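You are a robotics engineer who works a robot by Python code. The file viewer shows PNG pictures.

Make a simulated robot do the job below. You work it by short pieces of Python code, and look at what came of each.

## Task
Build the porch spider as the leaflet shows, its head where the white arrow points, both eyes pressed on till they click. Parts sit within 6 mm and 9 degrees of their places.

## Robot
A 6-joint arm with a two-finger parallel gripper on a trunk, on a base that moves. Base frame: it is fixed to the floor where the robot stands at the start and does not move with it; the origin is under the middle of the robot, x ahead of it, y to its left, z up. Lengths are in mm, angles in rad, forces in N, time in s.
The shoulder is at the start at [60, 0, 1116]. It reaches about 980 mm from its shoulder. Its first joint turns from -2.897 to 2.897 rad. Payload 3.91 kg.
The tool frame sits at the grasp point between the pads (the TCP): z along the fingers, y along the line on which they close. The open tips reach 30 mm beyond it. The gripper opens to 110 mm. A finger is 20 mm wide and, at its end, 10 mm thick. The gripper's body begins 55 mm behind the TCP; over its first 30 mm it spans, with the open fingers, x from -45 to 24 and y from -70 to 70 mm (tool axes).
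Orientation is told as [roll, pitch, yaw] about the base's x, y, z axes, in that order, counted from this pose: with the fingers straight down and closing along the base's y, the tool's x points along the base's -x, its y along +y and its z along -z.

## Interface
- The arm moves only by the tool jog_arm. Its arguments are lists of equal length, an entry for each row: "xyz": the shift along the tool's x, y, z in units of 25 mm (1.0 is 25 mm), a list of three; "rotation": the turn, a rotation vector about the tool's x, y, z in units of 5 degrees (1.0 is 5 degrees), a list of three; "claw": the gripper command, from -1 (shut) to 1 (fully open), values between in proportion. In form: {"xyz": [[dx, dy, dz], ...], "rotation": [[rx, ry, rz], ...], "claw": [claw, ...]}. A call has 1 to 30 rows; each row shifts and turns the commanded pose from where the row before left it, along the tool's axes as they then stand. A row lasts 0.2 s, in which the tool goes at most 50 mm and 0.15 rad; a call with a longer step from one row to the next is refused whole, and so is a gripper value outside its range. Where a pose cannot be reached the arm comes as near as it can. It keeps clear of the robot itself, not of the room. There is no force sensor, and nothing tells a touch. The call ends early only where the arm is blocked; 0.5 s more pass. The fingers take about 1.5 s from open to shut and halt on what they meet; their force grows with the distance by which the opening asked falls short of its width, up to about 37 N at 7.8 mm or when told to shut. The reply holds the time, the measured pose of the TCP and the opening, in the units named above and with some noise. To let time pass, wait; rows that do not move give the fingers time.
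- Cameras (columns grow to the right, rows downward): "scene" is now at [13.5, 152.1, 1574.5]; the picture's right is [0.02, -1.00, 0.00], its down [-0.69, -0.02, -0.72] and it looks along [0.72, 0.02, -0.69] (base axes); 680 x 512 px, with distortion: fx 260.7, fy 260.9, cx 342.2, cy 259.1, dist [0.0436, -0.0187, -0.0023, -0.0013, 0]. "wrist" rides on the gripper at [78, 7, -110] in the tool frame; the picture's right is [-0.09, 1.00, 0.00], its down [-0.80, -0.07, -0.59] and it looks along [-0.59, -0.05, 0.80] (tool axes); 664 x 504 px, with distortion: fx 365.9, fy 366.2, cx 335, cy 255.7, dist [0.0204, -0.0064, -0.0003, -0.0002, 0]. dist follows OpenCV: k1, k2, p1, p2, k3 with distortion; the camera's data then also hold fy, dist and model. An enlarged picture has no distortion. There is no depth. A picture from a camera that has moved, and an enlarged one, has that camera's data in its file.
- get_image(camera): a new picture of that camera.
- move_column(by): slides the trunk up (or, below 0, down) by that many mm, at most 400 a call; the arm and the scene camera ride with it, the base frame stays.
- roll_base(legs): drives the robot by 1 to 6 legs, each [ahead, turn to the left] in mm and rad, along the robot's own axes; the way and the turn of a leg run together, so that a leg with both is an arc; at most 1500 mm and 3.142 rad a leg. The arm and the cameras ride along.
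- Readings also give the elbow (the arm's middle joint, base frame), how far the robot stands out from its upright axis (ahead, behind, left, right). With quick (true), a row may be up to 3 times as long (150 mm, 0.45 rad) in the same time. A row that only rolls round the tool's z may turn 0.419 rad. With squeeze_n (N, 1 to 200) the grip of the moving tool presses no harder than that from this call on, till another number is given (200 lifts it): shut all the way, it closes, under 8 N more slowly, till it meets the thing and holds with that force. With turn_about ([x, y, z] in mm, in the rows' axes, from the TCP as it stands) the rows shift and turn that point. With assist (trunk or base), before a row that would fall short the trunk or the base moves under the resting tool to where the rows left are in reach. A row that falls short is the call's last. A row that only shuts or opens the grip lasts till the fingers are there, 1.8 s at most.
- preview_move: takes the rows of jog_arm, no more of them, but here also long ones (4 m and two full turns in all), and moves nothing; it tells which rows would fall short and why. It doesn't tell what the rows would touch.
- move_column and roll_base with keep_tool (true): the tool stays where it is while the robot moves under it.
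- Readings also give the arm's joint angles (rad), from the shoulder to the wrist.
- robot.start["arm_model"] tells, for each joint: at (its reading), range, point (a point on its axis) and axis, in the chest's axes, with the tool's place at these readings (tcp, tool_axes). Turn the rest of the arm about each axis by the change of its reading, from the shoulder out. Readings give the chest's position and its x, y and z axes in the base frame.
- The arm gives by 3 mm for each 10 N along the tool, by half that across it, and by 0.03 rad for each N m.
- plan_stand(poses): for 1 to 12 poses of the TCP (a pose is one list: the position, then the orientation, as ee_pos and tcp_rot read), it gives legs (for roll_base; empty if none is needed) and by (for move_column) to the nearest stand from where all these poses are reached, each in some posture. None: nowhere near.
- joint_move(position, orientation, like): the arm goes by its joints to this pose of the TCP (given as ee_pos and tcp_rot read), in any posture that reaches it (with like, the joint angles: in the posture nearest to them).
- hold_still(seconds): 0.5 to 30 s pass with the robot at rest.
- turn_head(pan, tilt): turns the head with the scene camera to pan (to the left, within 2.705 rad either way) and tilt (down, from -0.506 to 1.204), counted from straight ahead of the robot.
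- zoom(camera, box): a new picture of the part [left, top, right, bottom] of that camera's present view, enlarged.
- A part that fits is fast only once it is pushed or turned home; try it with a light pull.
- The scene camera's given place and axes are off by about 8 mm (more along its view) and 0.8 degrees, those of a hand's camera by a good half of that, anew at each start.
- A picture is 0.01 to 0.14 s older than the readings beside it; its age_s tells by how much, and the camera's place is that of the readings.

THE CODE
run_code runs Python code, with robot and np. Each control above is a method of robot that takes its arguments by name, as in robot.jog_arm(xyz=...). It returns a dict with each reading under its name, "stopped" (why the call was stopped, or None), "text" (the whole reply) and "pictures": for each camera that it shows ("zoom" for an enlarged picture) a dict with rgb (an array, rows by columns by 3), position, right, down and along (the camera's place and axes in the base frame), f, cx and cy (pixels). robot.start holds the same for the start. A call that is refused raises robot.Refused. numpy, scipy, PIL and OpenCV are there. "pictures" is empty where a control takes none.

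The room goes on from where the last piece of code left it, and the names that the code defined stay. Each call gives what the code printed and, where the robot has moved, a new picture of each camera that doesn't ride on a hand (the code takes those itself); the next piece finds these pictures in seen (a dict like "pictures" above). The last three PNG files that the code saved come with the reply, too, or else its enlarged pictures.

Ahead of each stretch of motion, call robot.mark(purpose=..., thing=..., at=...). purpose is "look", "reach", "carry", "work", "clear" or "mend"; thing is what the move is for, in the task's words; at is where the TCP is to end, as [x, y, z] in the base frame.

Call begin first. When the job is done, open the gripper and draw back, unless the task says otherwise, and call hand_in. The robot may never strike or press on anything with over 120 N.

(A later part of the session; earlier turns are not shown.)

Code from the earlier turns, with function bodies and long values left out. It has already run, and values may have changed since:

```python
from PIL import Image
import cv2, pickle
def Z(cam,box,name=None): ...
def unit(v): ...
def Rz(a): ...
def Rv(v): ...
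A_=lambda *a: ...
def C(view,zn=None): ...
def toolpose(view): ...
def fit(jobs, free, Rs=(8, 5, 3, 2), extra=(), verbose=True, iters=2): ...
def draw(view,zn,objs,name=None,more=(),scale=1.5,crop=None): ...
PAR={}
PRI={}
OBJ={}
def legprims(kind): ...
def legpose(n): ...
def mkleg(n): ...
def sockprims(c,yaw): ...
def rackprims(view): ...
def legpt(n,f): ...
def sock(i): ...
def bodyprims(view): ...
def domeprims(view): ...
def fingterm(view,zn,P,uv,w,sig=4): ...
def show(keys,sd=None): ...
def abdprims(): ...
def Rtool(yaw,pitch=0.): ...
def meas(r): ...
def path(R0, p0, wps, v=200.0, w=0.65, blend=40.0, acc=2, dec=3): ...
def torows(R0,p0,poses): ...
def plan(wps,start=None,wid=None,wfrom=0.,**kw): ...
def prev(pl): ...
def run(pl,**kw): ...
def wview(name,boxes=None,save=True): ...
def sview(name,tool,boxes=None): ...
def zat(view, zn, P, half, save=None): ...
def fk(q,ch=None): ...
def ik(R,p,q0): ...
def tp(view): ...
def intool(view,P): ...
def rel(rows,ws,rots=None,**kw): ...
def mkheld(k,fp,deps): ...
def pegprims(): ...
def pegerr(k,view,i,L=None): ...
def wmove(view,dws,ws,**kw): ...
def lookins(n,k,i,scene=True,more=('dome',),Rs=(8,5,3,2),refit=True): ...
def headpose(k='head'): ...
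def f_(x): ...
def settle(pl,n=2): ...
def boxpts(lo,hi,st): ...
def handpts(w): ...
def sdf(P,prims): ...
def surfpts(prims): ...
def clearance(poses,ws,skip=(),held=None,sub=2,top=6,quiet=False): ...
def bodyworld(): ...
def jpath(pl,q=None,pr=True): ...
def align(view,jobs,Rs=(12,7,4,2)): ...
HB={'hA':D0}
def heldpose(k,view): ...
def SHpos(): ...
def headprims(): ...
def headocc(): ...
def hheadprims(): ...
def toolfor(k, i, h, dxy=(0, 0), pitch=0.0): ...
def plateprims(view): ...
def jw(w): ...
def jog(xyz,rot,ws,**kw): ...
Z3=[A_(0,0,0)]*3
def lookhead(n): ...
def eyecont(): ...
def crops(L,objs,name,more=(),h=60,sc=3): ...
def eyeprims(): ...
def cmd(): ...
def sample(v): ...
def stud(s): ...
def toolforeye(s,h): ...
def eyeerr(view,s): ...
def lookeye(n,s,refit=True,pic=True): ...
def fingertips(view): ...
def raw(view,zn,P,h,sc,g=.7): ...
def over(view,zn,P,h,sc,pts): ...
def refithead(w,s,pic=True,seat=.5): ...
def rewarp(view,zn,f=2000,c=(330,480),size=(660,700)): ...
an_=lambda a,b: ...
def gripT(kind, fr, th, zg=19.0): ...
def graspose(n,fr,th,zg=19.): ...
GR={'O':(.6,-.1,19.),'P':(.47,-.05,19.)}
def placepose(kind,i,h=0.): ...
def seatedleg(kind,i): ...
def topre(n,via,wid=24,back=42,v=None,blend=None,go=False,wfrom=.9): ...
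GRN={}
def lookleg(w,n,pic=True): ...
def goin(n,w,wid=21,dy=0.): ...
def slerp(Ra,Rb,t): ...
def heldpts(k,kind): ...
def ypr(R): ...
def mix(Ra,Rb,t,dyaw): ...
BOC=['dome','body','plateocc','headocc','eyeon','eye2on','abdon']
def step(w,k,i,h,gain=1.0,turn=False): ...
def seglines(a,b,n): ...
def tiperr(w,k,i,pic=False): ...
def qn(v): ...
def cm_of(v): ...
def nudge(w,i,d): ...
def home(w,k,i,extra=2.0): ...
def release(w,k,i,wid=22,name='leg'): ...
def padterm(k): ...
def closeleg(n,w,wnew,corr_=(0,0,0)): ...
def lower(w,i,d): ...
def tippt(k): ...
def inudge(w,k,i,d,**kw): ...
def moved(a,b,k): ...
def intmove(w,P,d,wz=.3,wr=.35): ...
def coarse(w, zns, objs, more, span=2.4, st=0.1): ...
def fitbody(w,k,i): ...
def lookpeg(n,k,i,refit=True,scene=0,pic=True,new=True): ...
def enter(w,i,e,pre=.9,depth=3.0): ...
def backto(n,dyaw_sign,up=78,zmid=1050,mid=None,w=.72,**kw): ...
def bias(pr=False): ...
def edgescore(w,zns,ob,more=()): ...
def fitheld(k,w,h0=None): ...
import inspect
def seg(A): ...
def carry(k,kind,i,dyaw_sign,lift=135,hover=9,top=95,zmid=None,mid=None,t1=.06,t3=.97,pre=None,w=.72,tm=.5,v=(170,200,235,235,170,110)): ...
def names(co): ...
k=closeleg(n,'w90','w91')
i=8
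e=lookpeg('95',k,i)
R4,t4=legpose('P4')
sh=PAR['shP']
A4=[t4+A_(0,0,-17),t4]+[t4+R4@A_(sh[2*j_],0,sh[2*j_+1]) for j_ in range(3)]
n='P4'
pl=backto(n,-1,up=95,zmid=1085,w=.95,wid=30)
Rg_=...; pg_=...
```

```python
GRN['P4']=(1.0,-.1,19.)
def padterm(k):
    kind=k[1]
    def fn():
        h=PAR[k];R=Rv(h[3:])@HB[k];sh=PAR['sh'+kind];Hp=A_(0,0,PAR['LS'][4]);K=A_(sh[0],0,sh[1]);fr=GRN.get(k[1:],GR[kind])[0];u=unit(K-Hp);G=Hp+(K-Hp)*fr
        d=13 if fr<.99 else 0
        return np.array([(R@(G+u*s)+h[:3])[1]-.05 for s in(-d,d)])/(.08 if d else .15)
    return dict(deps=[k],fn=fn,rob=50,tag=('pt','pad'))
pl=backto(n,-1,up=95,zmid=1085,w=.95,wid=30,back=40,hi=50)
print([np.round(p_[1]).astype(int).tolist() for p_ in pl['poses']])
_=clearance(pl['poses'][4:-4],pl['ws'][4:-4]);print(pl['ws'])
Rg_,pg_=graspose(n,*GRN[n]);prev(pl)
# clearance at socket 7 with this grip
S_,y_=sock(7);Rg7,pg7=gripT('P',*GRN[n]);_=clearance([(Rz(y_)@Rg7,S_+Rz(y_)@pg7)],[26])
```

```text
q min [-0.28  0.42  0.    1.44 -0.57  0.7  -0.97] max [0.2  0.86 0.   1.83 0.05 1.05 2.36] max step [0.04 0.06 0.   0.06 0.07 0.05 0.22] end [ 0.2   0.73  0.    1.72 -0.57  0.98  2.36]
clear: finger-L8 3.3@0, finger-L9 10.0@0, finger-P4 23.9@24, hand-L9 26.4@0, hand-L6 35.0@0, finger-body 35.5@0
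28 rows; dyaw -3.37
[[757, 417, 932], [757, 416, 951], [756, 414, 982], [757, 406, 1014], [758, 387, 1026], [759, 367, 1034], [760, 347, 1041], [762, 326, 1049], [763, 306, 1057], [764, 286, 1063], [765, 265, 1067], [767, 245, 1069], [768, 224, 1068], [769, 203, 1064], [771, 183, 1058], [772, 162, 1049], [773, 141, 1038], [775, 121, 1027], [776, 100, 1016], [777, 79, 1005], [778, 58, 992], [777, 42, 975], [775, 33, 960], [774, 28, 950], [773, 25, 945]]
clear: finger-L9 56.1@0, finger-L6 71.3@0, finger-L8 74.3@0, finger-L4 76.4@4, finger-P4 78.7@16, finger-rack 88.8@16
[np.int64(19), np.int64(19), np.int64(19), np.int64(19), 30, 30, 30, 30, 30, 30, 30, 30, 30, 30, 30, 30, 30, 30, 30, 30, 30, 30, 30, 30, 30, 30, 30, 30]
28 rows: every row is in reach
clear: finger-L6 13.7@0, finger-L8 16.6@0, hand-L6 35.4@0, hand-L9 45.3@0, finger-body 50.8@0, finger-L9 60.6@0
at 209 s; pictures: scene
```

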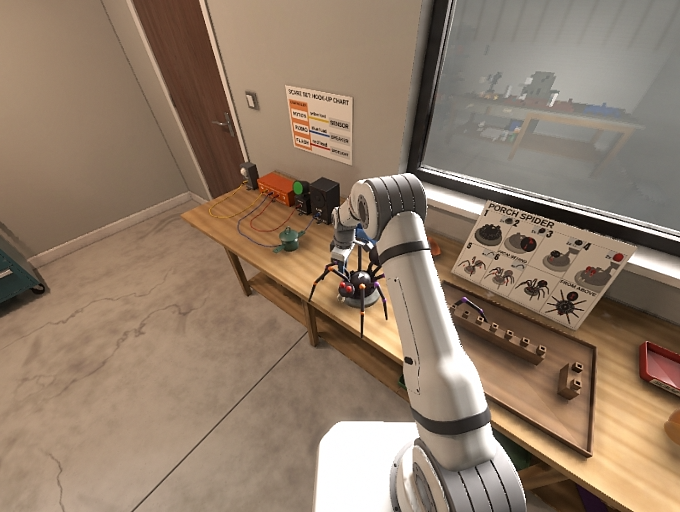

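```python
robot.mark(purpose='reach',thing='purple leg',at=pg_.tolist())
run(pl,quick=True)
lookleg('w96',n);sample('w96')
```

```text
t 215.1 pos [771.8, 24.4, 944.3] rot [-0.005, -0.505, -1.819] w 29.8 q [0.202, 0.735, 0.0, 1.726, -0.571, 0.974, 2.354] chest z 1114.7
w96/None: n498 med0.46; w96/leg: n269 med0.88; w96/peg: n21 med0.25
dv [-1.55  0.16 -0.39] leg moved [ 0.15 -0.05  4.01] to go (tool axes) [ 1.07  1.52 39.5 ] turn [-0.26 -0.1  -0.06]
at 215 s; pictures: scene, d1.png
```

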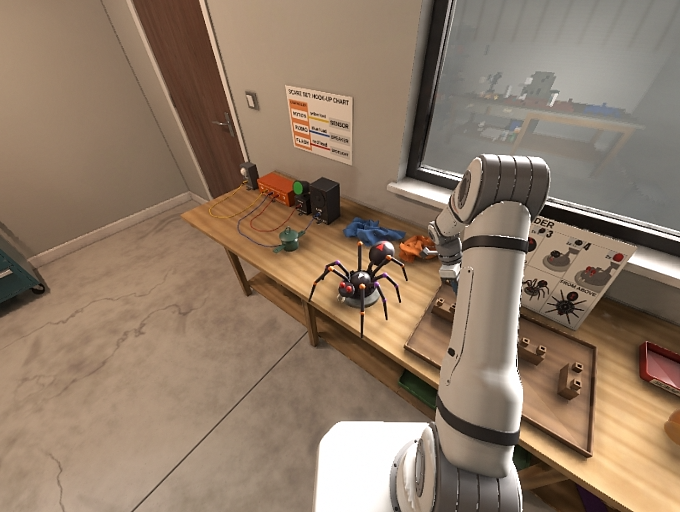

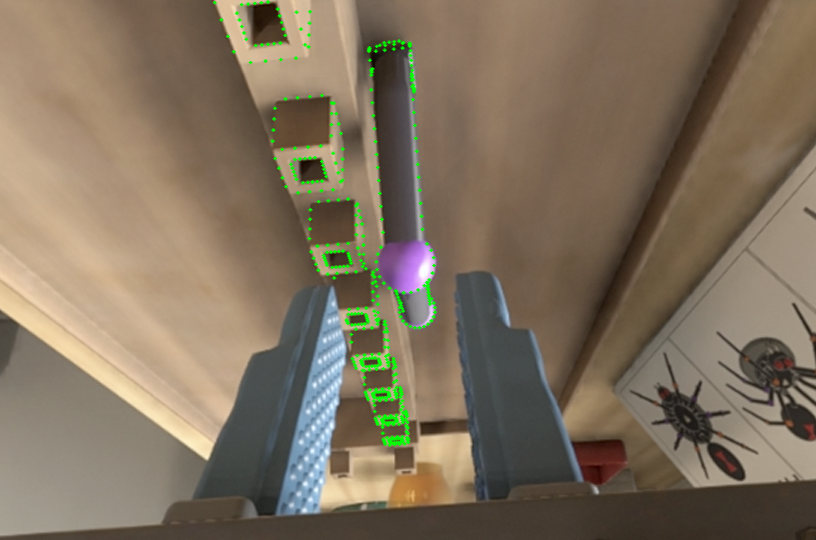

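```python
for th in (-.1,-.22,-.28):
    Rg7,pg7=gripT('P',1.0,th,19.);print(th,'cam in leg frame',(pg7+Rg7@A_(78,7,-110)).round(1));_=clearance([(Rz(y_)@Rg7,S_+Rz(y_)@pg7)],[26])
Rg7,pg7=gripT('P',*GR['P']);print('femur grip cam',(pg7+Rg7@A_(78,7,-110)).round(1))
GRN['P4']=(1.0,-.24,19.)
Rg_,pg_=graspose(n,*GRN[n]);z_=Rg_[:,2]
pl=settle(plan([(Rg_,pg_-z_*20),(Rg_,pg_)],start=toolpose('w96'),wid=27,v=60,w=.35,blend=6),2);jpath(pl);_=clearance(pl['poses'],pl['ws']);print(len(pl['xyz']),pl['ws'])
```

```text
-0.1 cam in leg frame [-50.3   7.  177.5]
clear: finger-L6 13.7@0, finger-L8 16.6@0, hand-L6 35.4@0, hand-L9 45.3@0, finger-body 50.8@0, finger-L9 60.6@0
-0.22 cam in leg frame [-64.1   7.  165.8]
clear: finger-L6 12.9@0, finger-L8 15.6@0, hand-L6 35.7@0, hand-L9 39.2@0, finger-body 50.6@0, finger-L9 59.1@0
-0.28 cam in leg frame [-70.5   7.  159.4]
clear: finger-L6 12.5@0, finger-L8 15.2@0, hand-L6 35.9@0, hand-L9 36.3@0, finger-body 50.6@0, finger-L9 58.3@0
femur grip cam [-63.9   7.  164. ]
q min [ 0.17  0.73  0.    1.7  -0.71  0.97  2.35] max [ 0.2   0.83  0.    1.73 -0.57  1.04  2.48] max step [0.01 0.03 0.   0.01 0.05 0.03 0.04] end [ 0.19  0.83  0.    1.71 -0.71  1.02  2.48]
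clear: finger-P4 4.8@4, finger-rack 11.8@6, hand-P4 65.2@6, hand-rack 65.7@6, finger-body 66.4@5, finger-table 72.0@6
9 [27, 27, 27, 27, 27, 27, 27, 27, 27]
at 215 s; pictures: none, as the robot has not moved
```

```python
robot.mark(purpose='reach',thing='purple leg',at=pg_.tolist())
run(pl)
lookleg('w97',n);sample('w97')
```

```text
t 217.0 pos [769.6, 8.0, 908.4] rot [0.003, -0.649, -1.818] w 26.6 q [0.188, 0.838, 0.0, 1.703, -0.714, 1.018, 2.487] chest z 1114.7
w97/None: n392 med0.58; w97/leg: n264 med0.71; w97/peg: n28 med0.65
dv [-0.8   0.11 -0.64] leg moved [ 0.03 -0.05 -3.14] to go (tool axes) [-0.12 -1.16  0.58] turn [0.32 0.14 0.03]
at 217 s; pictures: scene, d1.png
```

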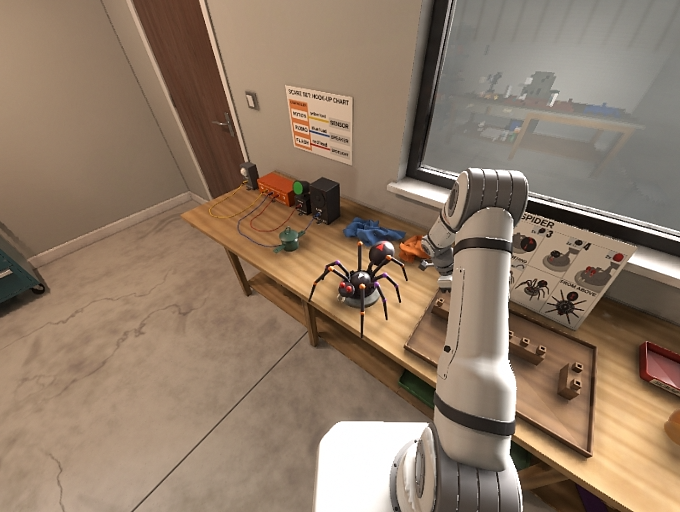

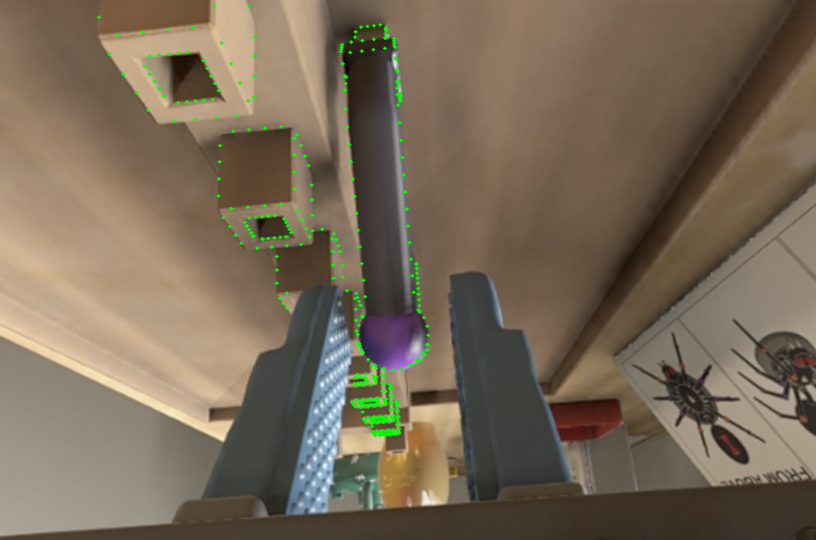

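```python
GRN['P4']=(1.0,-.16,19.)
Rg_,pg_=graspose(n,*GRN[n])
pl=settle(plan([(Rg_,pg_)],start=toolpose('w97'),wid=27,v=30,w=.25),2);_=clearance(pl['poses'],pl['ws']);print(np.round(np.array(pl['xyz'])*25,2),np.round(np.array(pl['rot'])*5,2))
run(pl)
lookleg('w98',n)
```

```text
clear: finger-P4 3.8@0, finger-rack 11.0@3, hand-P4 65.2@3, finger-body 66.2@3, hand-rack 66.7@0, finger-table 72.1@3
[[-0.31 -0.22  0.12]
 [-0.63 -0.44  0.24]
 [-0.48 -0.33  0.16]
 [-0.24 -0.17  0.08]
 [ 0.    0.    0.  ]
 [ 0.    0.    0.  ]] [[0.06 0.9  0.01]
 [0.12 1.8  0.02]
 [0.09 1.35 0.01]
 [0.05 0.68 0.01]
 [0.   0.   0.  ]
 [0.   0.   0.  ]]
t 218.3 pos [767.3, 7.4, 907.5] rot [-0.004, -0.564, -1.823] w 26.6 q [0.216, 0.808, 0.0, 1.728, -0.654, 0.948, 2.431] chest z 1114.7
w98/None: n413 med0.51; w98/leg: n261 med0.72; w98/peg: n31 med0.77
dv [ 0.06  0.43 -0.47] leg moved [ 0.03 -0.01 -2.14] to go (tool axes) [ 0.68 -0.16 -1.05] turn [-0.16 -0.21  0.04]
at 218 s; pictures: scene, d1.png
```

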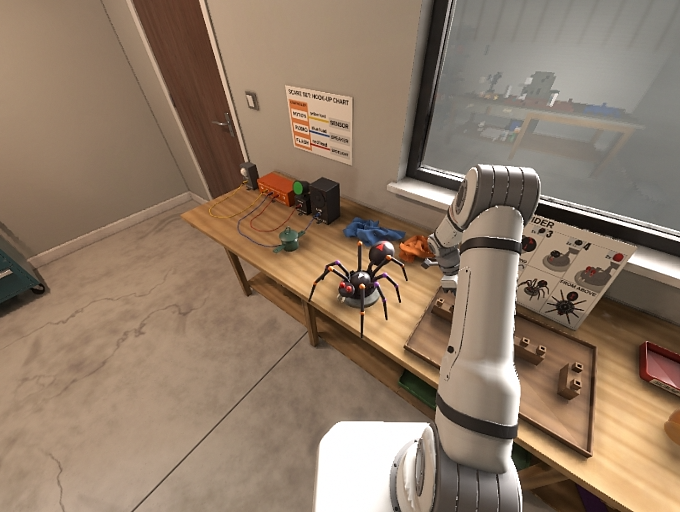

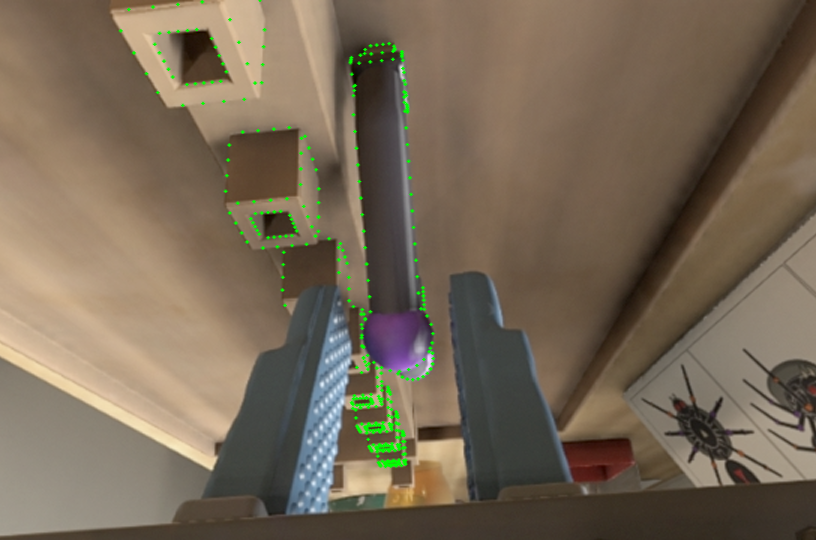

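```python
k=closeleg(n,'w98','w99');print(k,PAR[k][:3],np.degrees(PAR[k][3:]))
draw('w99',None,[k,'rack'],'d2.png',scale=1.5)
```

```text
t 219.3 pos [767.7, 7.6, 907.9] rot [-0.004, -0.564, -1.823] w 15.8 q [0.216, 0.808, 0.0, 1.728, -0.653, 0.949, 2.429] chest z 1114.7
[(np.float64(4.33), -0.6), (np.float64(4.22), -0.46), (np.float64(4.28), -0.3), (np.float64(4.3), -0.08), (np.float64(4.39), 0.32), (np.float64(4.4), 0.58), (np.float64(4.32), 1.06)]
in hand [48.98  0.32 68.12] shift [-0.08  0.39 -0.25] turn [-0.79  0.01 -0.76]
hP4 [48.98  0.32 68.12] [-0.79  0.01 -0.76]
at 219 s; pictures: scene, d1.png, d2.png
```

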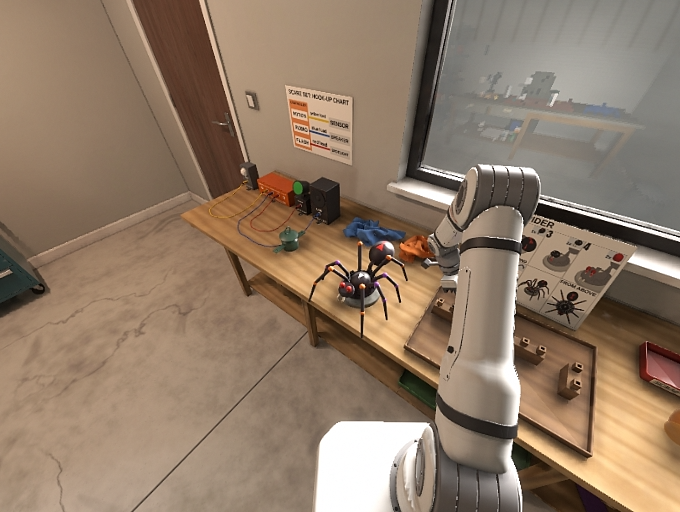

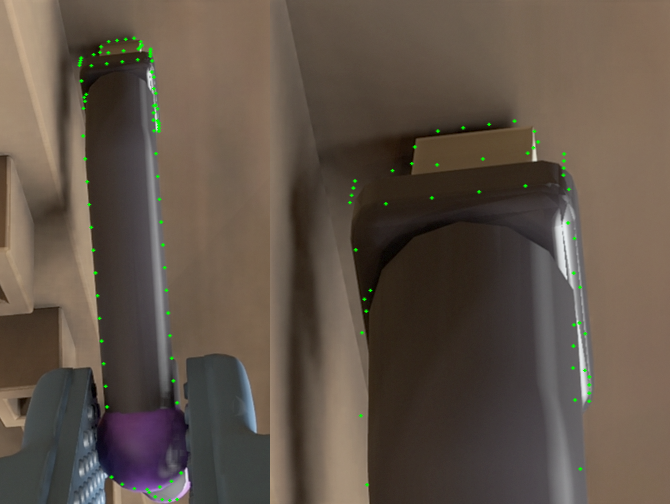

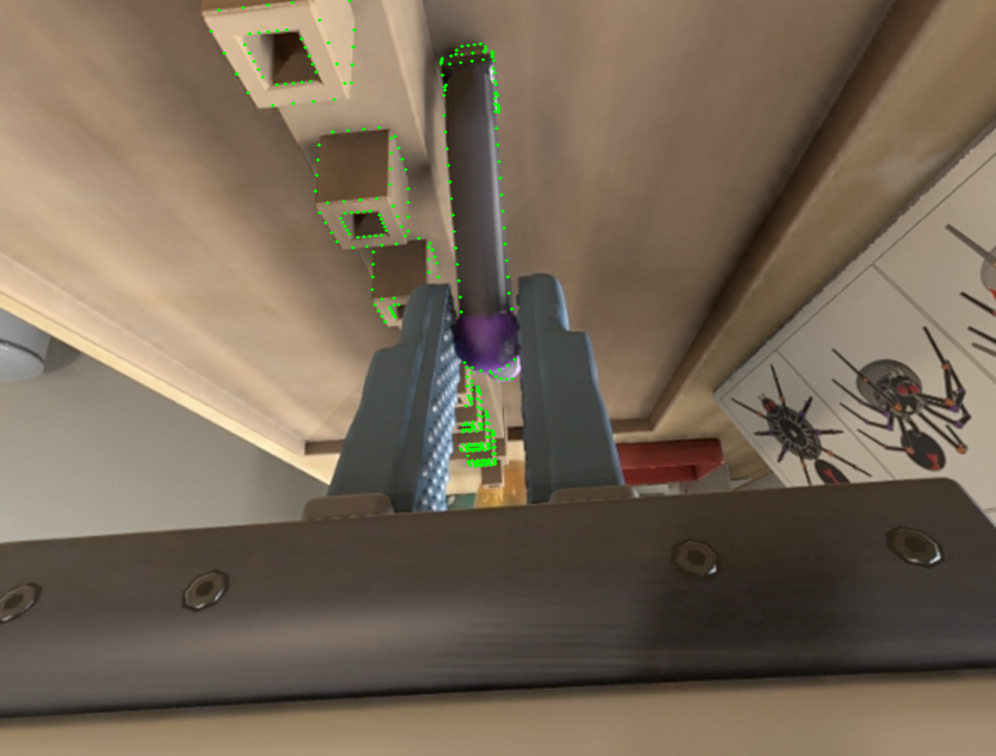

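```python
i=7
Rc,pc=cmd()
for off in (0,7):
    pl=plan([(Rc,pc+A_(off*.97,-off*.24,22)),(Rc,pc+A_(off*1.3,-off*.3,95))],start=(Rc,pc),v=[90,150],blend=8)
    print(np.round([p_[1]-pc for p_ in pl['poses']],1));_=clearance([(Rc,pc)]+pl['poses'],[0]+pl['ws'],held=heldpts(k,'P'),top=5);_=clearance(pl['poses'],pl['ws'],held=heldpts(k,'P'),top=5)
```

```text
[[ 0.   0.   5. ]
 [ 0.  -0.  15. ]
 [ 0.   0.  32.5]
 [ 0.   0.  57.5]
 [ 0.   0.  76.2]
 [ 0.   0.  88.7]
 [ 0.   0.  95. ]]
clear: held-table 1.6@0, held-rack 4.6@0, finger-rack 12.4@0, held-body 61.6@3, finger-body 66.7@0
clear: held-rack 4.6@0, held-table 6.6@0, finger-rack 15.5@0, held-body 61.6@2, finger-body 67.6@0
[[ 1.5 -0.4  4.8]
 [ 4.5 -1.1 14.5]
 [ 7.1 -1.7 31.6]
 [ 7.9 -1.9 57. ]
 [ 8.5 -2.  76. ]
 [ 8.9 -2.1 88.7]
 [ 9.1 -2.1 95. ]]
clear: held-table 1.6@0, held-rack 4.6@0, finger-rack 12.4@0, held-body 61.9@3, finger-body 66.7@0
clear: held-rack 6.1@0, held-table 6.4@0, finger-rack 15.9@0, held-body 61.9@2, finger-body 67.6@0
at 219 s; pictures: none, as the robot has not moved
```

```python
robot.mark(purpose='carry',thing='purple leg',at=toolfor(k,i,-17)[1].tolist())
run(pl)
wview('w100',save=False);Ro,t=heldpose(k,'w100');sh=PAR['shP']
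zat('w100','peg',t+Ro@A_(0,0,-5),16);zat('w100','leg',[t+Ro@A_(0,0,-17),t+Ro@A_(sh[0],0,sh[1])],12)
a_=draw('w100','leg',[k],scale=1,crop=[200,0,470,504]);b_=draw('w100','peg',[k],scale=1,crop=[130,0,530,504]);Image.fromarray(np.hstack([a_,b_])).save('d1.png')
sview('s100','w100');zat('s100','leg',[t+Ro@A_(0,0,-17),t+Ro@A_(sh[0],0,sh[1]),t+Ro@A_(sh[4],0,sh[5])],20);draw('s100','leg',[k],'d2.png',scale=1.2)
```

```text
t 221.1 pos [777.1, 3.6, 1004.0] rot [-0.004, -0.564, -1.823] w 15.8 q [0.225, 0.656, 0.0, 1.686, -0.588, 1.105, 2.293] chest z 1114.7
at 221 s; pictures: scene, d1.png, d2.png
```

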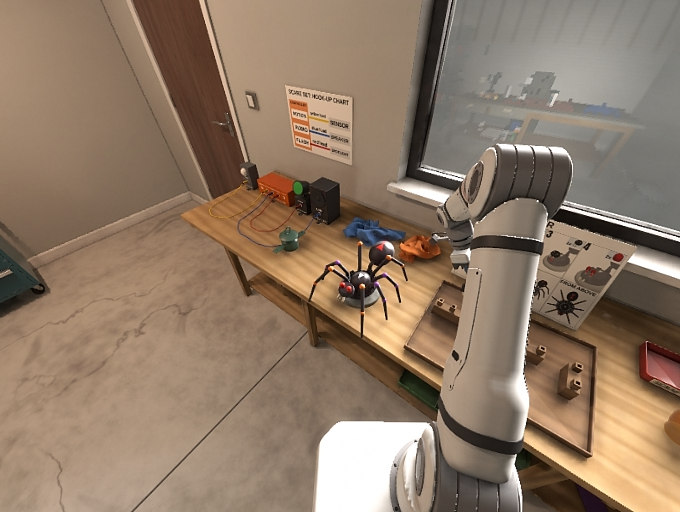

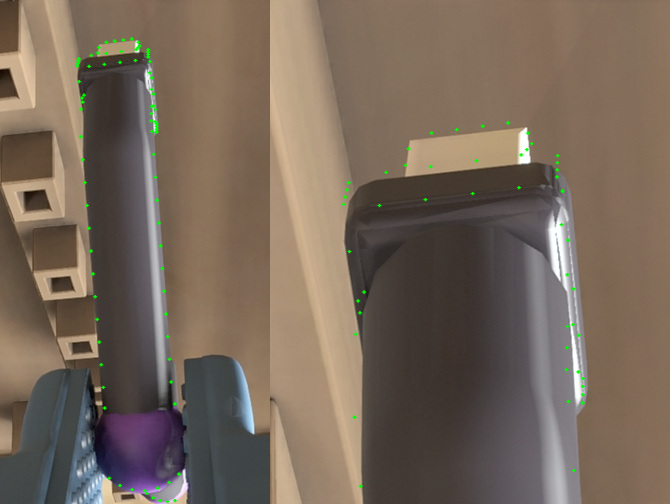

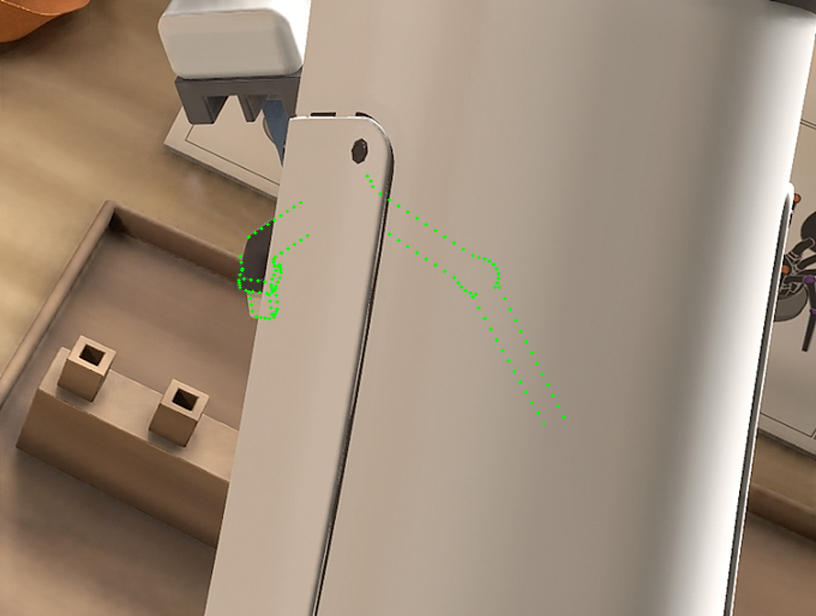

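```python
w='w100';sv=PAR[k].copy();PAR[k][0]-=.45;PRI[k]=(PAR[k].copy(),A_(.6,.4,.6,.01,.006,.01))
fit([(w,'leg',[k],[]),(w,'peg',[k],[])],[k],Rs=(5,3,2),extra=[padterm(k)]);print(PAR[k][:3],np.degrees(PAR[k][3:]))
a_=draw(w,'leg',[k],scale=1,crop=[200,0,470,504]);b_=draw(w,'peg',[k],scale=1,crop=[130,0,530,504]);Image.fromarray(np.hstack([a_,b_])).save('d1.png')
Rc,pc=cmd();Rb,pb=toolfor(k,i,7);dy_=(ypr(Rb)[2]-ypr(Rc)[2])%(2*np.pi)
p3=pb+A_(0,0,140);pm=(pc+p3)/2;pm[2]=1135
wp=[(mix(Rc,Rb,.03,dy_),pc+A_(0,10,50)),(mix(Rc,Rb,.48,dy_),pm),(mix(Rc,Rb,.965,dy_),p3),(Rb,pb+A_(0,0,63)),(Rb,pb)]
pl=plan(wp,start=(Rc,pc),v=[170,235,235,170,110],w=.72,blend=[30,80,35,10]);pl=settle(pl,3)
jpath(pl);_=clearance(pl['poses'],pl['ws'],held=heldpts(k,'P'),top=7);_=clearance(pl['poses'][:-6],pl['ws'][:-6],held=heldpts(k,'P'),top=7);print(len(pl['xyz']),dy_)
print([np.round(p_[1]).astype(int).tolist() for p_ in pl['poses']])
```

```text
pt/pad: n2 med0.17; w100/leg: n78 med0.84; w100/peg: n35 med0.66
[48.63  0.33 67.93] [-0.52  0.16 -0.5 ]
q min [-0.24  0.4   0.    1.27 -0.59  0.79 -0.4 ] max [0.23 0.84 0.   1.74 0.06 1.13 2.29] max step [0.04 0.06 0.   0.07 0.05 0.05 0.15] end [-0.24  0.84  0.    1.35  0.06  0.79 -0.4 ]
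clear: held-body 7.0@26, held-L6 15.6@26, held-L8 15.8@26, held-table 25.1@26, finger-L6 31.7@26, finger-L8 33.1@26, held-L9 40.5@26
clear: held-L6 29.1@17, held-rack 47.5@0, held-abd 59.1@15, held-L8 73.5@20, held-L4 75.0@14, held-body 84.0@0, held-L9 88.5@20
30 2.757159526692191
[[778, 7, 1015], [778, 12, 1037], [779, 31, 1060], [780, 53, 1070], [782, 75, 1079], [784, 97, 1088], [785, 120, 1097], [787, 142, 1106], [788, 164, 1114], [790, 186, 1120], [791, 208, 1124], [793, 230, 1126], [795, 252, 1127], [796, 274, 1125], [798, 295, 1123], [799, 317, 1120], [801, 338, 1116], [802, 360, 1113], [803, 382, 1110], [805, 403, 1103], [806, 418, 1079], [806, 419, 1046], [806, 419, 1018], [806, 419, 997], [806, 419, 981], [806, 419, 970], [806, 419, 965]]
at 221 s; pictures: d1.png
```

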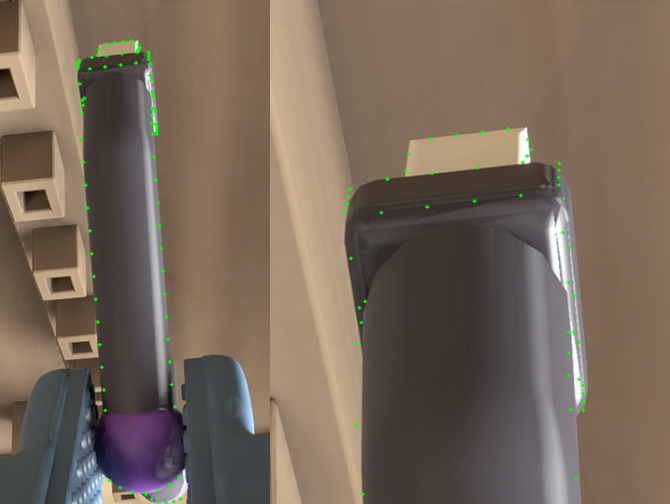

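```python
p3=pb+A_(0,0,155);pm=(pc+p3)/2;pm[2]=1150
wp=[(mix(Rc,Rb,.03,dy_),pc+A_(0,10,55)),(mix(Rc,Rb,.49,dy_),pm),(mix(Rc,Rb,.965,dy_),p3),(Rb,pb+A_(0,0,63)),(Rb,pb)]
pl=plan(wp,start=(Rc,pc),v=[190,235,235,190,115],w=.735,blend=[30,80,35,10]);pl=settle(pl,min(3,30-len(pl['xyz'])))
jpath(pl);cl=clearance(pl['poses'][:-6],pl['ws'][:-6],held=heldpts(k,'P'),top=7);print(len(pl['xyz']))
assert len(pl['xyz'])<=30 and cl[0][1][0]>30
run(pl)
PRI[k]=(PAR[k].copy(),A_(.4,.35,.5,.008,.005,.008))
e=lookpeg('101',k,i,scene=0);print(e)
```

```text
q min [-0.24  0.38  0.    1.26 -0.59  0.79 -0.4 ] max [0.23 0.84 0.   1.73 0.06 1.14 2.29] max step [0.04 0.06 0.   0.07 0.05 0.07 0.15] end [-0.24  0.84  0.    1.35  0.06  0.79 -0.4 ]
clear: held-L6 42.4@17, held-rack 48.5@0, held-abd 73.9@15, held-L8 79.7@20, held-L4 84.5@14, held-body 84.9@0, held-L9 91.7@20
30
t 227.1 pos [807.3, 418.8, 964.4] rot [-0.008, -0.16, 0.934] w 15.8 q [-0.23, 0.846, 0.0, 1.351, 0.07, 0.792, -0.407] chest z 1115.2
pt/pad: n2 med0.34; w101/None: n56 med0.57; w101/b: n61 med0.44; w101/a: n78 med0.63; w101/leg: n80 med0.56
tool [ 808.4   418.76  964.26   -5.5  -161.6   935.17] hand [48.73  0.36 67.89] [-0.27  0.37 -0.24] 
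peg err [ 1.56 -1.33  6.51] [ 0.13  0.07 -0.32] over [ 1.17 -0.77 -0.15]
tip fix [-0.    0.04] hole fix [-0.03  0.05] -> tip err [ 1.59 -1.34  6.51]
[ 1.59 -1.34  6.51]
at 227 s; pictures: scene, d1.png
```

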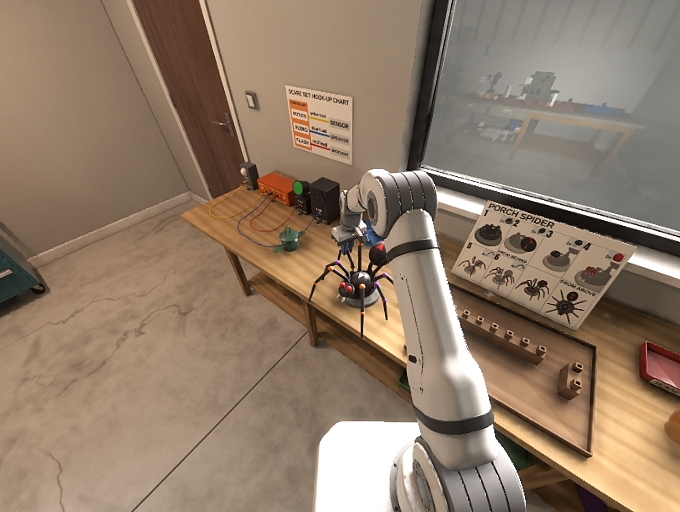

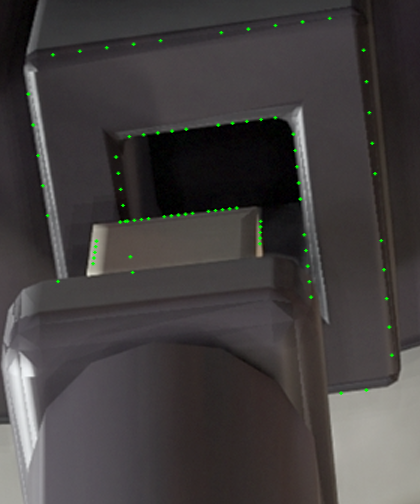

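```python
sample('w101')
lower('w101',i,(-1.55,1.3,-(e[2]-2.3)))
e=lookpeg('102',k,i);print(e)
```

```text
t 228.2 pos [805.1, 417.0, 961.3] rot [-0.008, -0.16, 0.934] w 15.8 q [-0.23, 0.845, 0.0, 1.361, 0.07, 0.784, -0.407] chest z 1115.2
pt/pad: n2 med0.37; w102/None: n63 med0.52; w102/b: n64 med0.67; w102/a: n80 med0.50; w102/leg: n81 med0.42
tool [ 806.19  417.97  962.69   -8.81 -161.61  935.75] hand [48.74  0.36 67.9 ] [-0.23  0.33 -0.2 ] 
peg err [-0.37 -0.29  4.92] [-0.09  0.04 -0.37] over [ 0.38 -0.73  2.39]
tip fix [0.01 0.03] hole fix [-0.01 -0.01] -> tip err [-0.35 -0.25  4.92]
[-0.35 -0.25  4.92]
at 228 s; pictures: scene, d1.png
```

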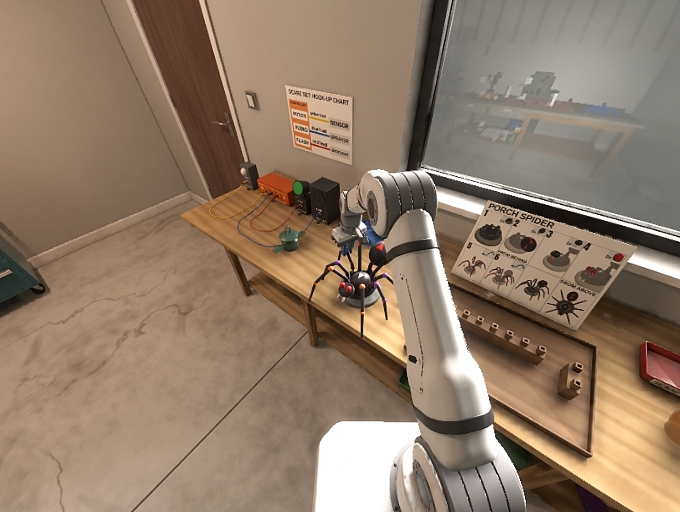

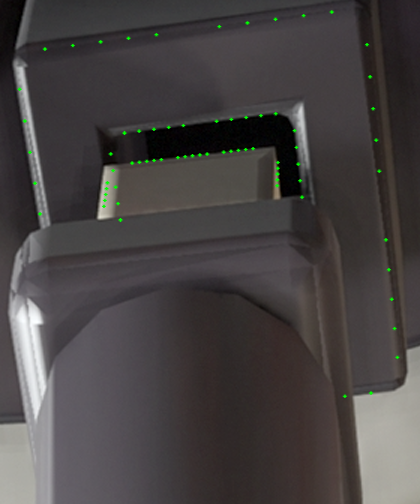

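```python
e2=lookpeg('102',k,i,scene=1,new=False);print(e2)
draw('w102',None,[k,'body','L6','L8'],'d2.png',more=BOC,scale=1.5,crop=[120,0,540,260])
```

```text
pt/pad: n2 med0.38; w102/None: n63 med0.52; w102/b: n64 med0.67; w102/a: n81 med0.53; w102/leg: n81 med0.43
tool [ 806.19  417.97  962.68   -8.8  -161.61  935.75] hand [48.75  0.37 67.9 ] [-0.24  0.32 -0.2 ] 
peg err [-0.38 -0.29  4.92] [-0.08  0.02 -0.36] over [ 0.38 -0.73  2.38]
tip fix [0.01 0.03] hole fix [-0.01 -0.01] -> tip err [-0.35 -0.25  4.92]
[-0.35 -0.25  4.92]
at 228 s; pictures: d1.png, d2.png
```

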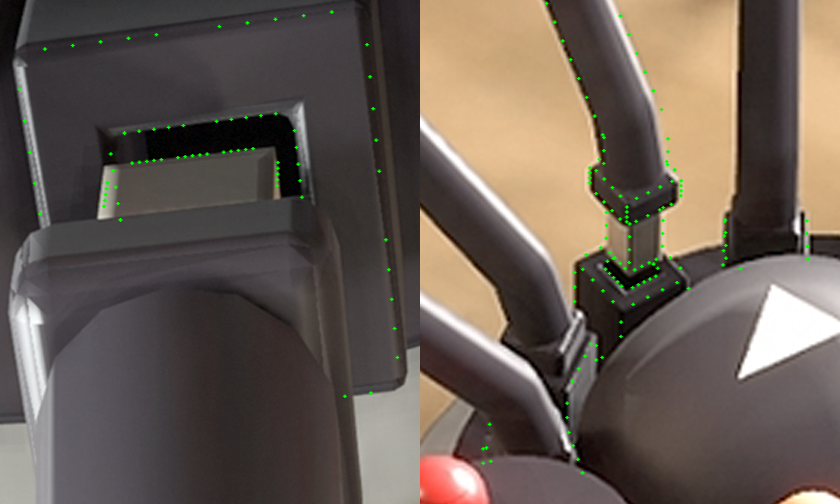

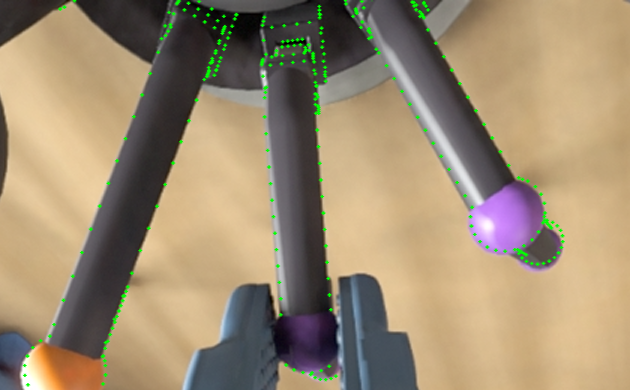

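```python
nudge('w102',i,(.15,.3,-1.9))
e=lookpeg('103',k,i,scene=1);print(e)
```

```text
t 229.1 pos [805.1, 418.1, 960.4] rot [-0.008, -0.16, 0.934] w 15.8 q [-0.232, 0.846, 0.0, 1.363, 0.07, 0.778, -0.407] chest z 1115.2
pt/pad: n2 med0.39; w103/None: n64 med0.43; w103/b: n64 med0.61; w103/a: n83 med0.62; w103/leg: n79 med0.50
tool [ 805.6   418.61  959.69   -9.1  -163.69  934.57] hand [48.77  0.36 67.89] [-0.28  0.3  -0.25] 
peg err [-0.02  0.58  1.85] [-0.07 -0.12 -0.38] over [-0.05 -0.39  1.29]
tip fix [ 0.01 -0.01] hole fix [0.   0.09] -> tip err [-0.01  0.48  1.85]
[-0.01  0.48  1.85]
at 229 s; pictures: scene, d1.png
```

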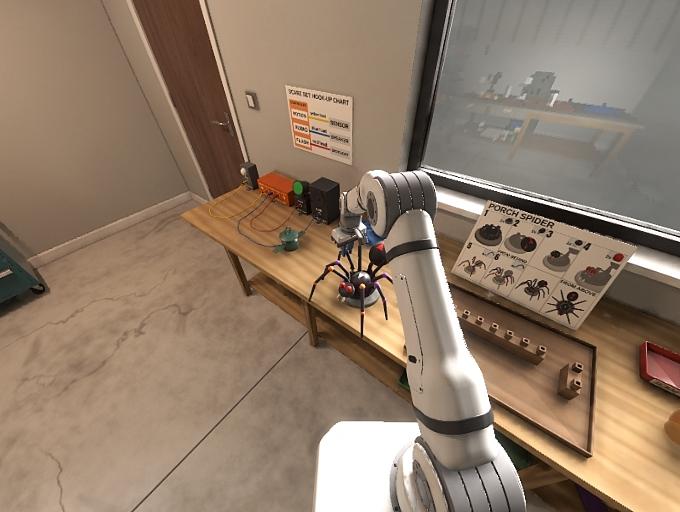

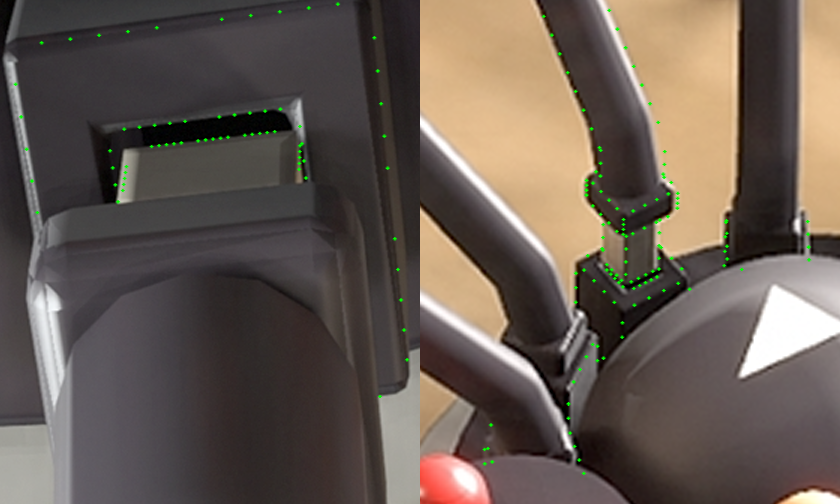

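```python
enter('w103',i,A_(0,.4,1.85))
e=lookpeg('104',k,i,scene=1);print(e)
```

```text
t 230.4 pos [804.7, 417.2, 952.6] rot [-0.009, -0.16, 0.934] w 15.8 q [-0.232, 0.853, 0.0, 1.368, 0.072, 0.768, -0.407] chest z 1115.2
pt/pad: n2 med0.30; w104/None: n67 med0.74; w104/b: n64 med0.65; w104/a: n63 med0.52; w104/leg: n67 med0.43
tool [ 805.4   417.97  952.99   -6.01 -160.57  935.22] hand [48.79  0.44 67.76] [-0.37  0.16 -0.23] 
peg err [-0.94  0.72 -4.6 ] [ 0.2  -0.08 -0.31] over [-0.57 -0.77 -0.56]
[-0.94  0.72 -4.6 ]
at 230 s; pictures: scene, d1.png
```

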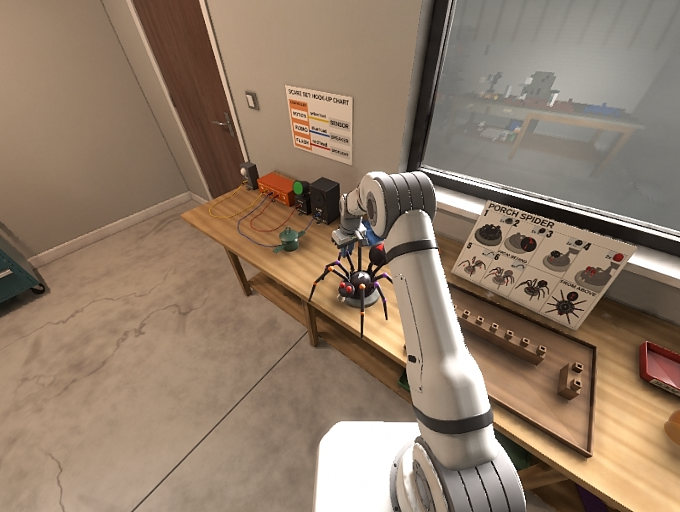

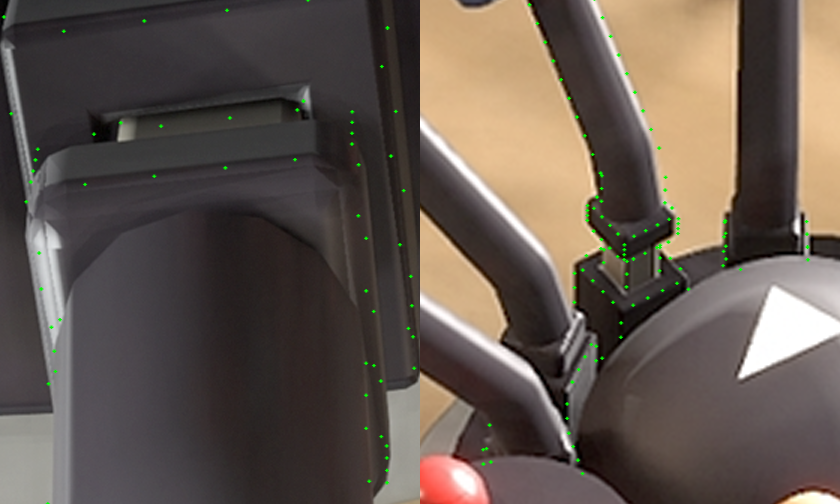

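```python
dz_=-16.7+4.2-1.8;Rs_=Rz(sock(i)[1])
wmove('w104',[Rs_@A_(.15,-.15,dz_*.27),A_(0,0,dz_*.35),A_(0,0,dz_*.25),A_(0,0,dz_*.13)]+Z3[:2],0)
e=lookpeg('105',k,i,scene=1);print(e)
```

```text
t 231.7 pos [805.3, 418.6, 942.1] rot [-0.007, -0.161, 0.933] w 15.8 q [-0.23, 0.873, 0.0, 1.367, 0.073, 0.749, -0.41] chest z 1115.3
pt/pad: n2 med0.19; w105/None: n72 med0.63; w105/b: n67 med0.63; w105/a: n56 med0.52; w105/leg: n67 med0.64
tool [ 806.2   418.4   941.63   -7.16 -162.93  935.08] hand [48.81  0.48 67.94] [-0.51  0.29 -0.31] 
peg err [  0.07   0.31 -16.24] [ 0.26 -0.08 -0.24] over [-0.02 -0.32  2.38]
[  0.07   0.31 -16.24]
at 232 s; pictures: scene, d1.png
```

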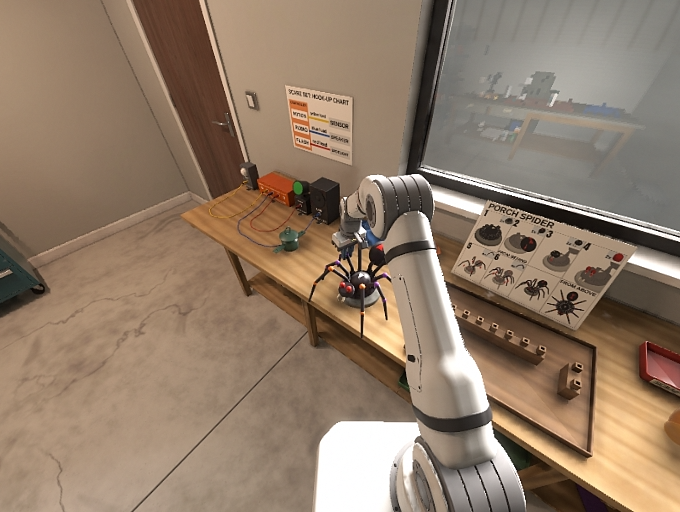

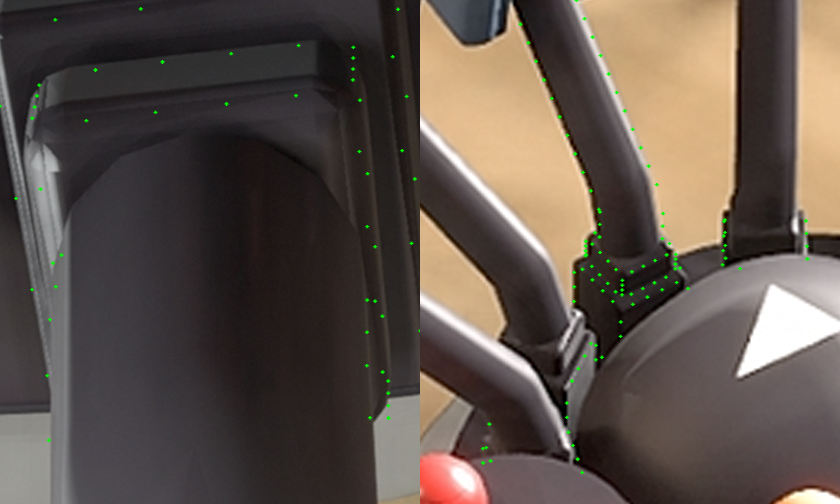

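```python
release('w105',k,i,wid=27,name='purple leg')
Rc,pc=cmd();pe=A_(665,215,1135)
pl=plan([(Rc,pc-Rc[:,2]*55),(Rc,pc-Rc[:,2]*55+A_(0,0,75)),(Rc,pe)],start=(Rc,pc),wid=100,wfrom=2,v=[140,190,220],blend=[10,50]);pl=settle(pl,2)
jpath(pl);_=clearance(pl['poses'],pl['ws']);_=clearance(pl['poses'][3:],pl['ws'][3:]);print(pl['ws'],[np.round(p_[1]).astype(int).tolist() for p_ in pl['poses']])
```

```text
t 232.6 pos [805.5, 418.7, 941.6] rot [-0.007, -0.161, 0.933] w 27.1 q [-0.23, 0.874, 0.0, 1.367, 0.073, 0.749, -0.41] chest z 1115.2
q min [-0.23  0.14  0.    1.35  0.06  0.75 -0.64] max [-0.01  0.87  0.    2.    0.1   0.94 -0.4 ] max step [0.04 0.1  0.   0.13 0.01 0.07 0.05] end [-0.01  0.14  0.    2.    0.1   0.86 -0.64]
clear: finger-L7 4.6@0, finger-L6 16.0@0, finger-L8 17.8@0, hand-L6 44.7@0, hand-L9 47.8@0, finger-body 57.7@0
clear: finger-L6 52.1@0, finger-L7 73.5@0, finger-L8 74.4@0, finger-L9 84.8@0, finger-abd 105.8@0, finger-L4 107.9@2
[np.int64(27), np.int64(27), np.int64(27), np.int64(27), np.int64(27), 100, 100, 100, 100, 100, 100, 100, 100, 100] [[805, 418, 950], [803, 415, 968], [801, 412, 995], [801, 412, 1032], [793, 401, 1066], [772, 370, 1084], [748, 336, 1095], [724, 301, 1107], [701, 267, 1118], [683, 241, 1126], [671, 224, 1132], [665, 215, 1135]]
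at 233 s; pictures: scene
```

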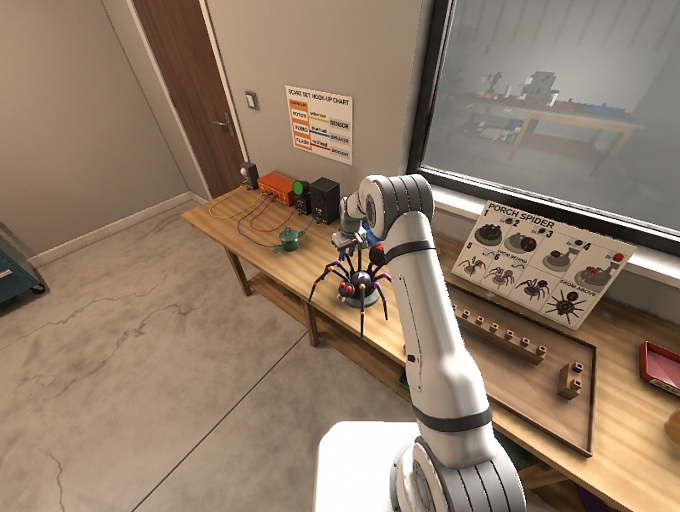

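```python
pl['ws']=[w_ if w_<50 else 110 for w_ in pl['ws']]
robot.mark(purpose='clear',thing='porch spider',at=pe.tolist())
run(pl)
wview('w106',save=False);sview('s106','w106')
Image.fromarray(np.array(C('w106')['rgb'])).resize((996,756)).save('d1.png')
zs_=Z('scene',[295,228,425,341],'d2.png')
```

```text
t 235.6 pos [663.1, 216.7, 1133.6] rot [-0.007, -0.159, 0.933] w 109.9 q [-0.014, 0.145, 0.0, 2.004, 0.105, 0.859, -0.641] chest z 1115.2
at 236 s; pictures: scene, d1.png, d2.png
```

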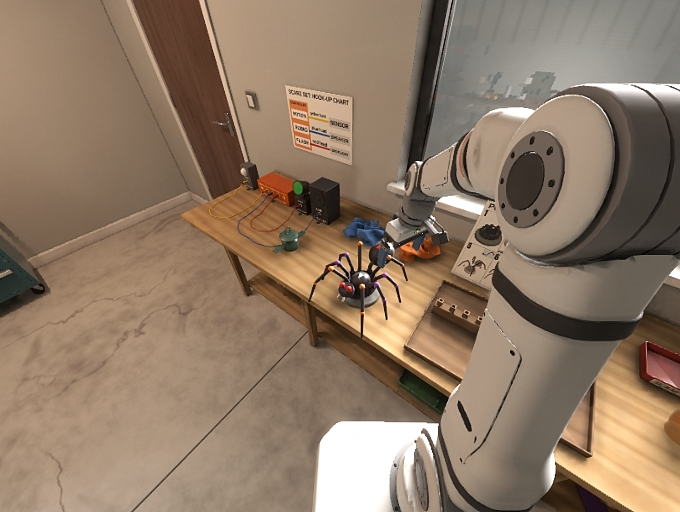

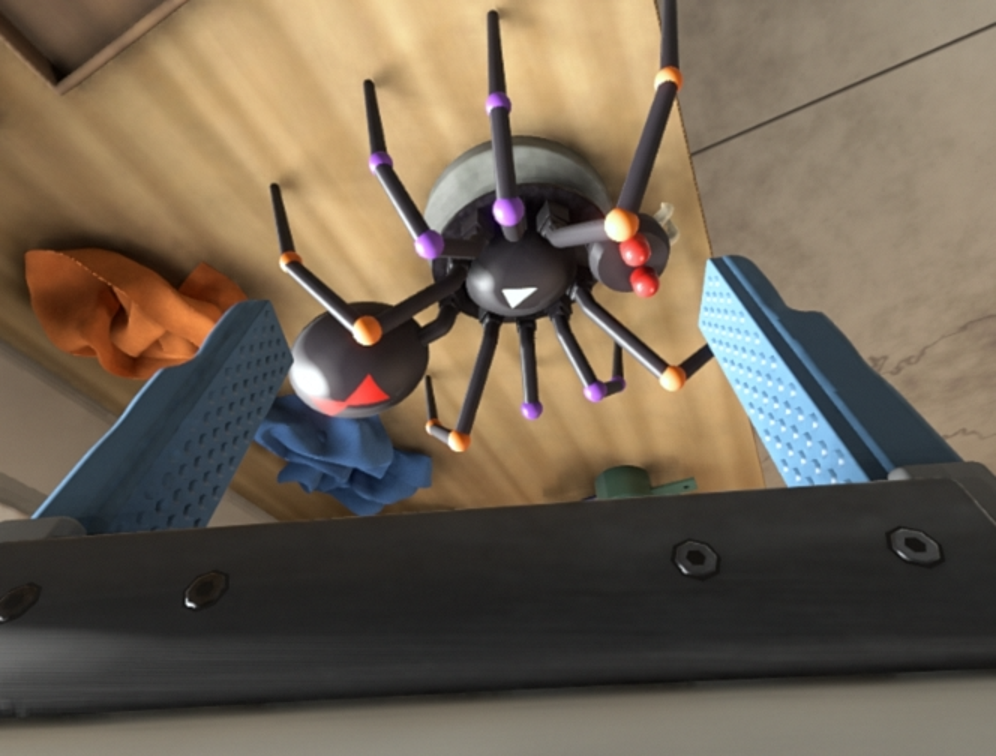

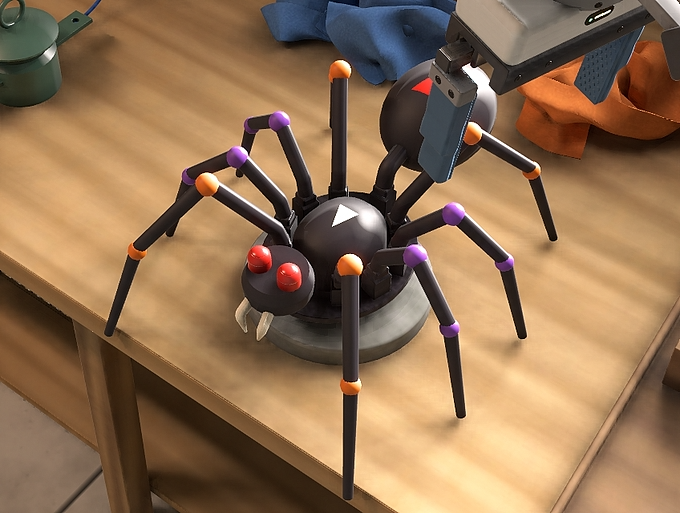

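```python
legs=[f'L{j_}' for j_ in (1,2,3,4,6,7,8,9)]
Sc=A_(756.2,349.5,880)
zat('s106','all',[Sc+A_(130,0,40),Sc+A_(-150,0,-60),Sc+A_(0,150,0),Sc+A_(0,-150,0)],10)
zat('s106','hub',[sock(j_)[0] for j_ in range(10)],28)
fit([('s106','hub',['body'],BOC)],['dv_s106'],Rs=(3,2))
draw('s106','all',legs+['abd','head','eyes'] if all(o_ in OBJ for o_ in ['abd','head','eyes']) else legs,'d1.png',more=BOC,scale=1.6)
zat('w106','hub',[sock(j_)[0] for j_ in range(10)]+[sock(0)[0]+Rz(sock(0)[1])@A_(60,0,20)],22)
Image.fromarray(np.hstack([cv2.resize(np.array(C('s106','hub')['rgb']),(680,512)),cv2.resize(np.array(C('w106','hub')['rgb']),(680,512))])).save('d2.png')
Image.open('leaf.png').save('d3.png')
```

```text
s106/hub: n134 med0.52
at 236 s; pictures: d1.png, d2.png, d3.png
```

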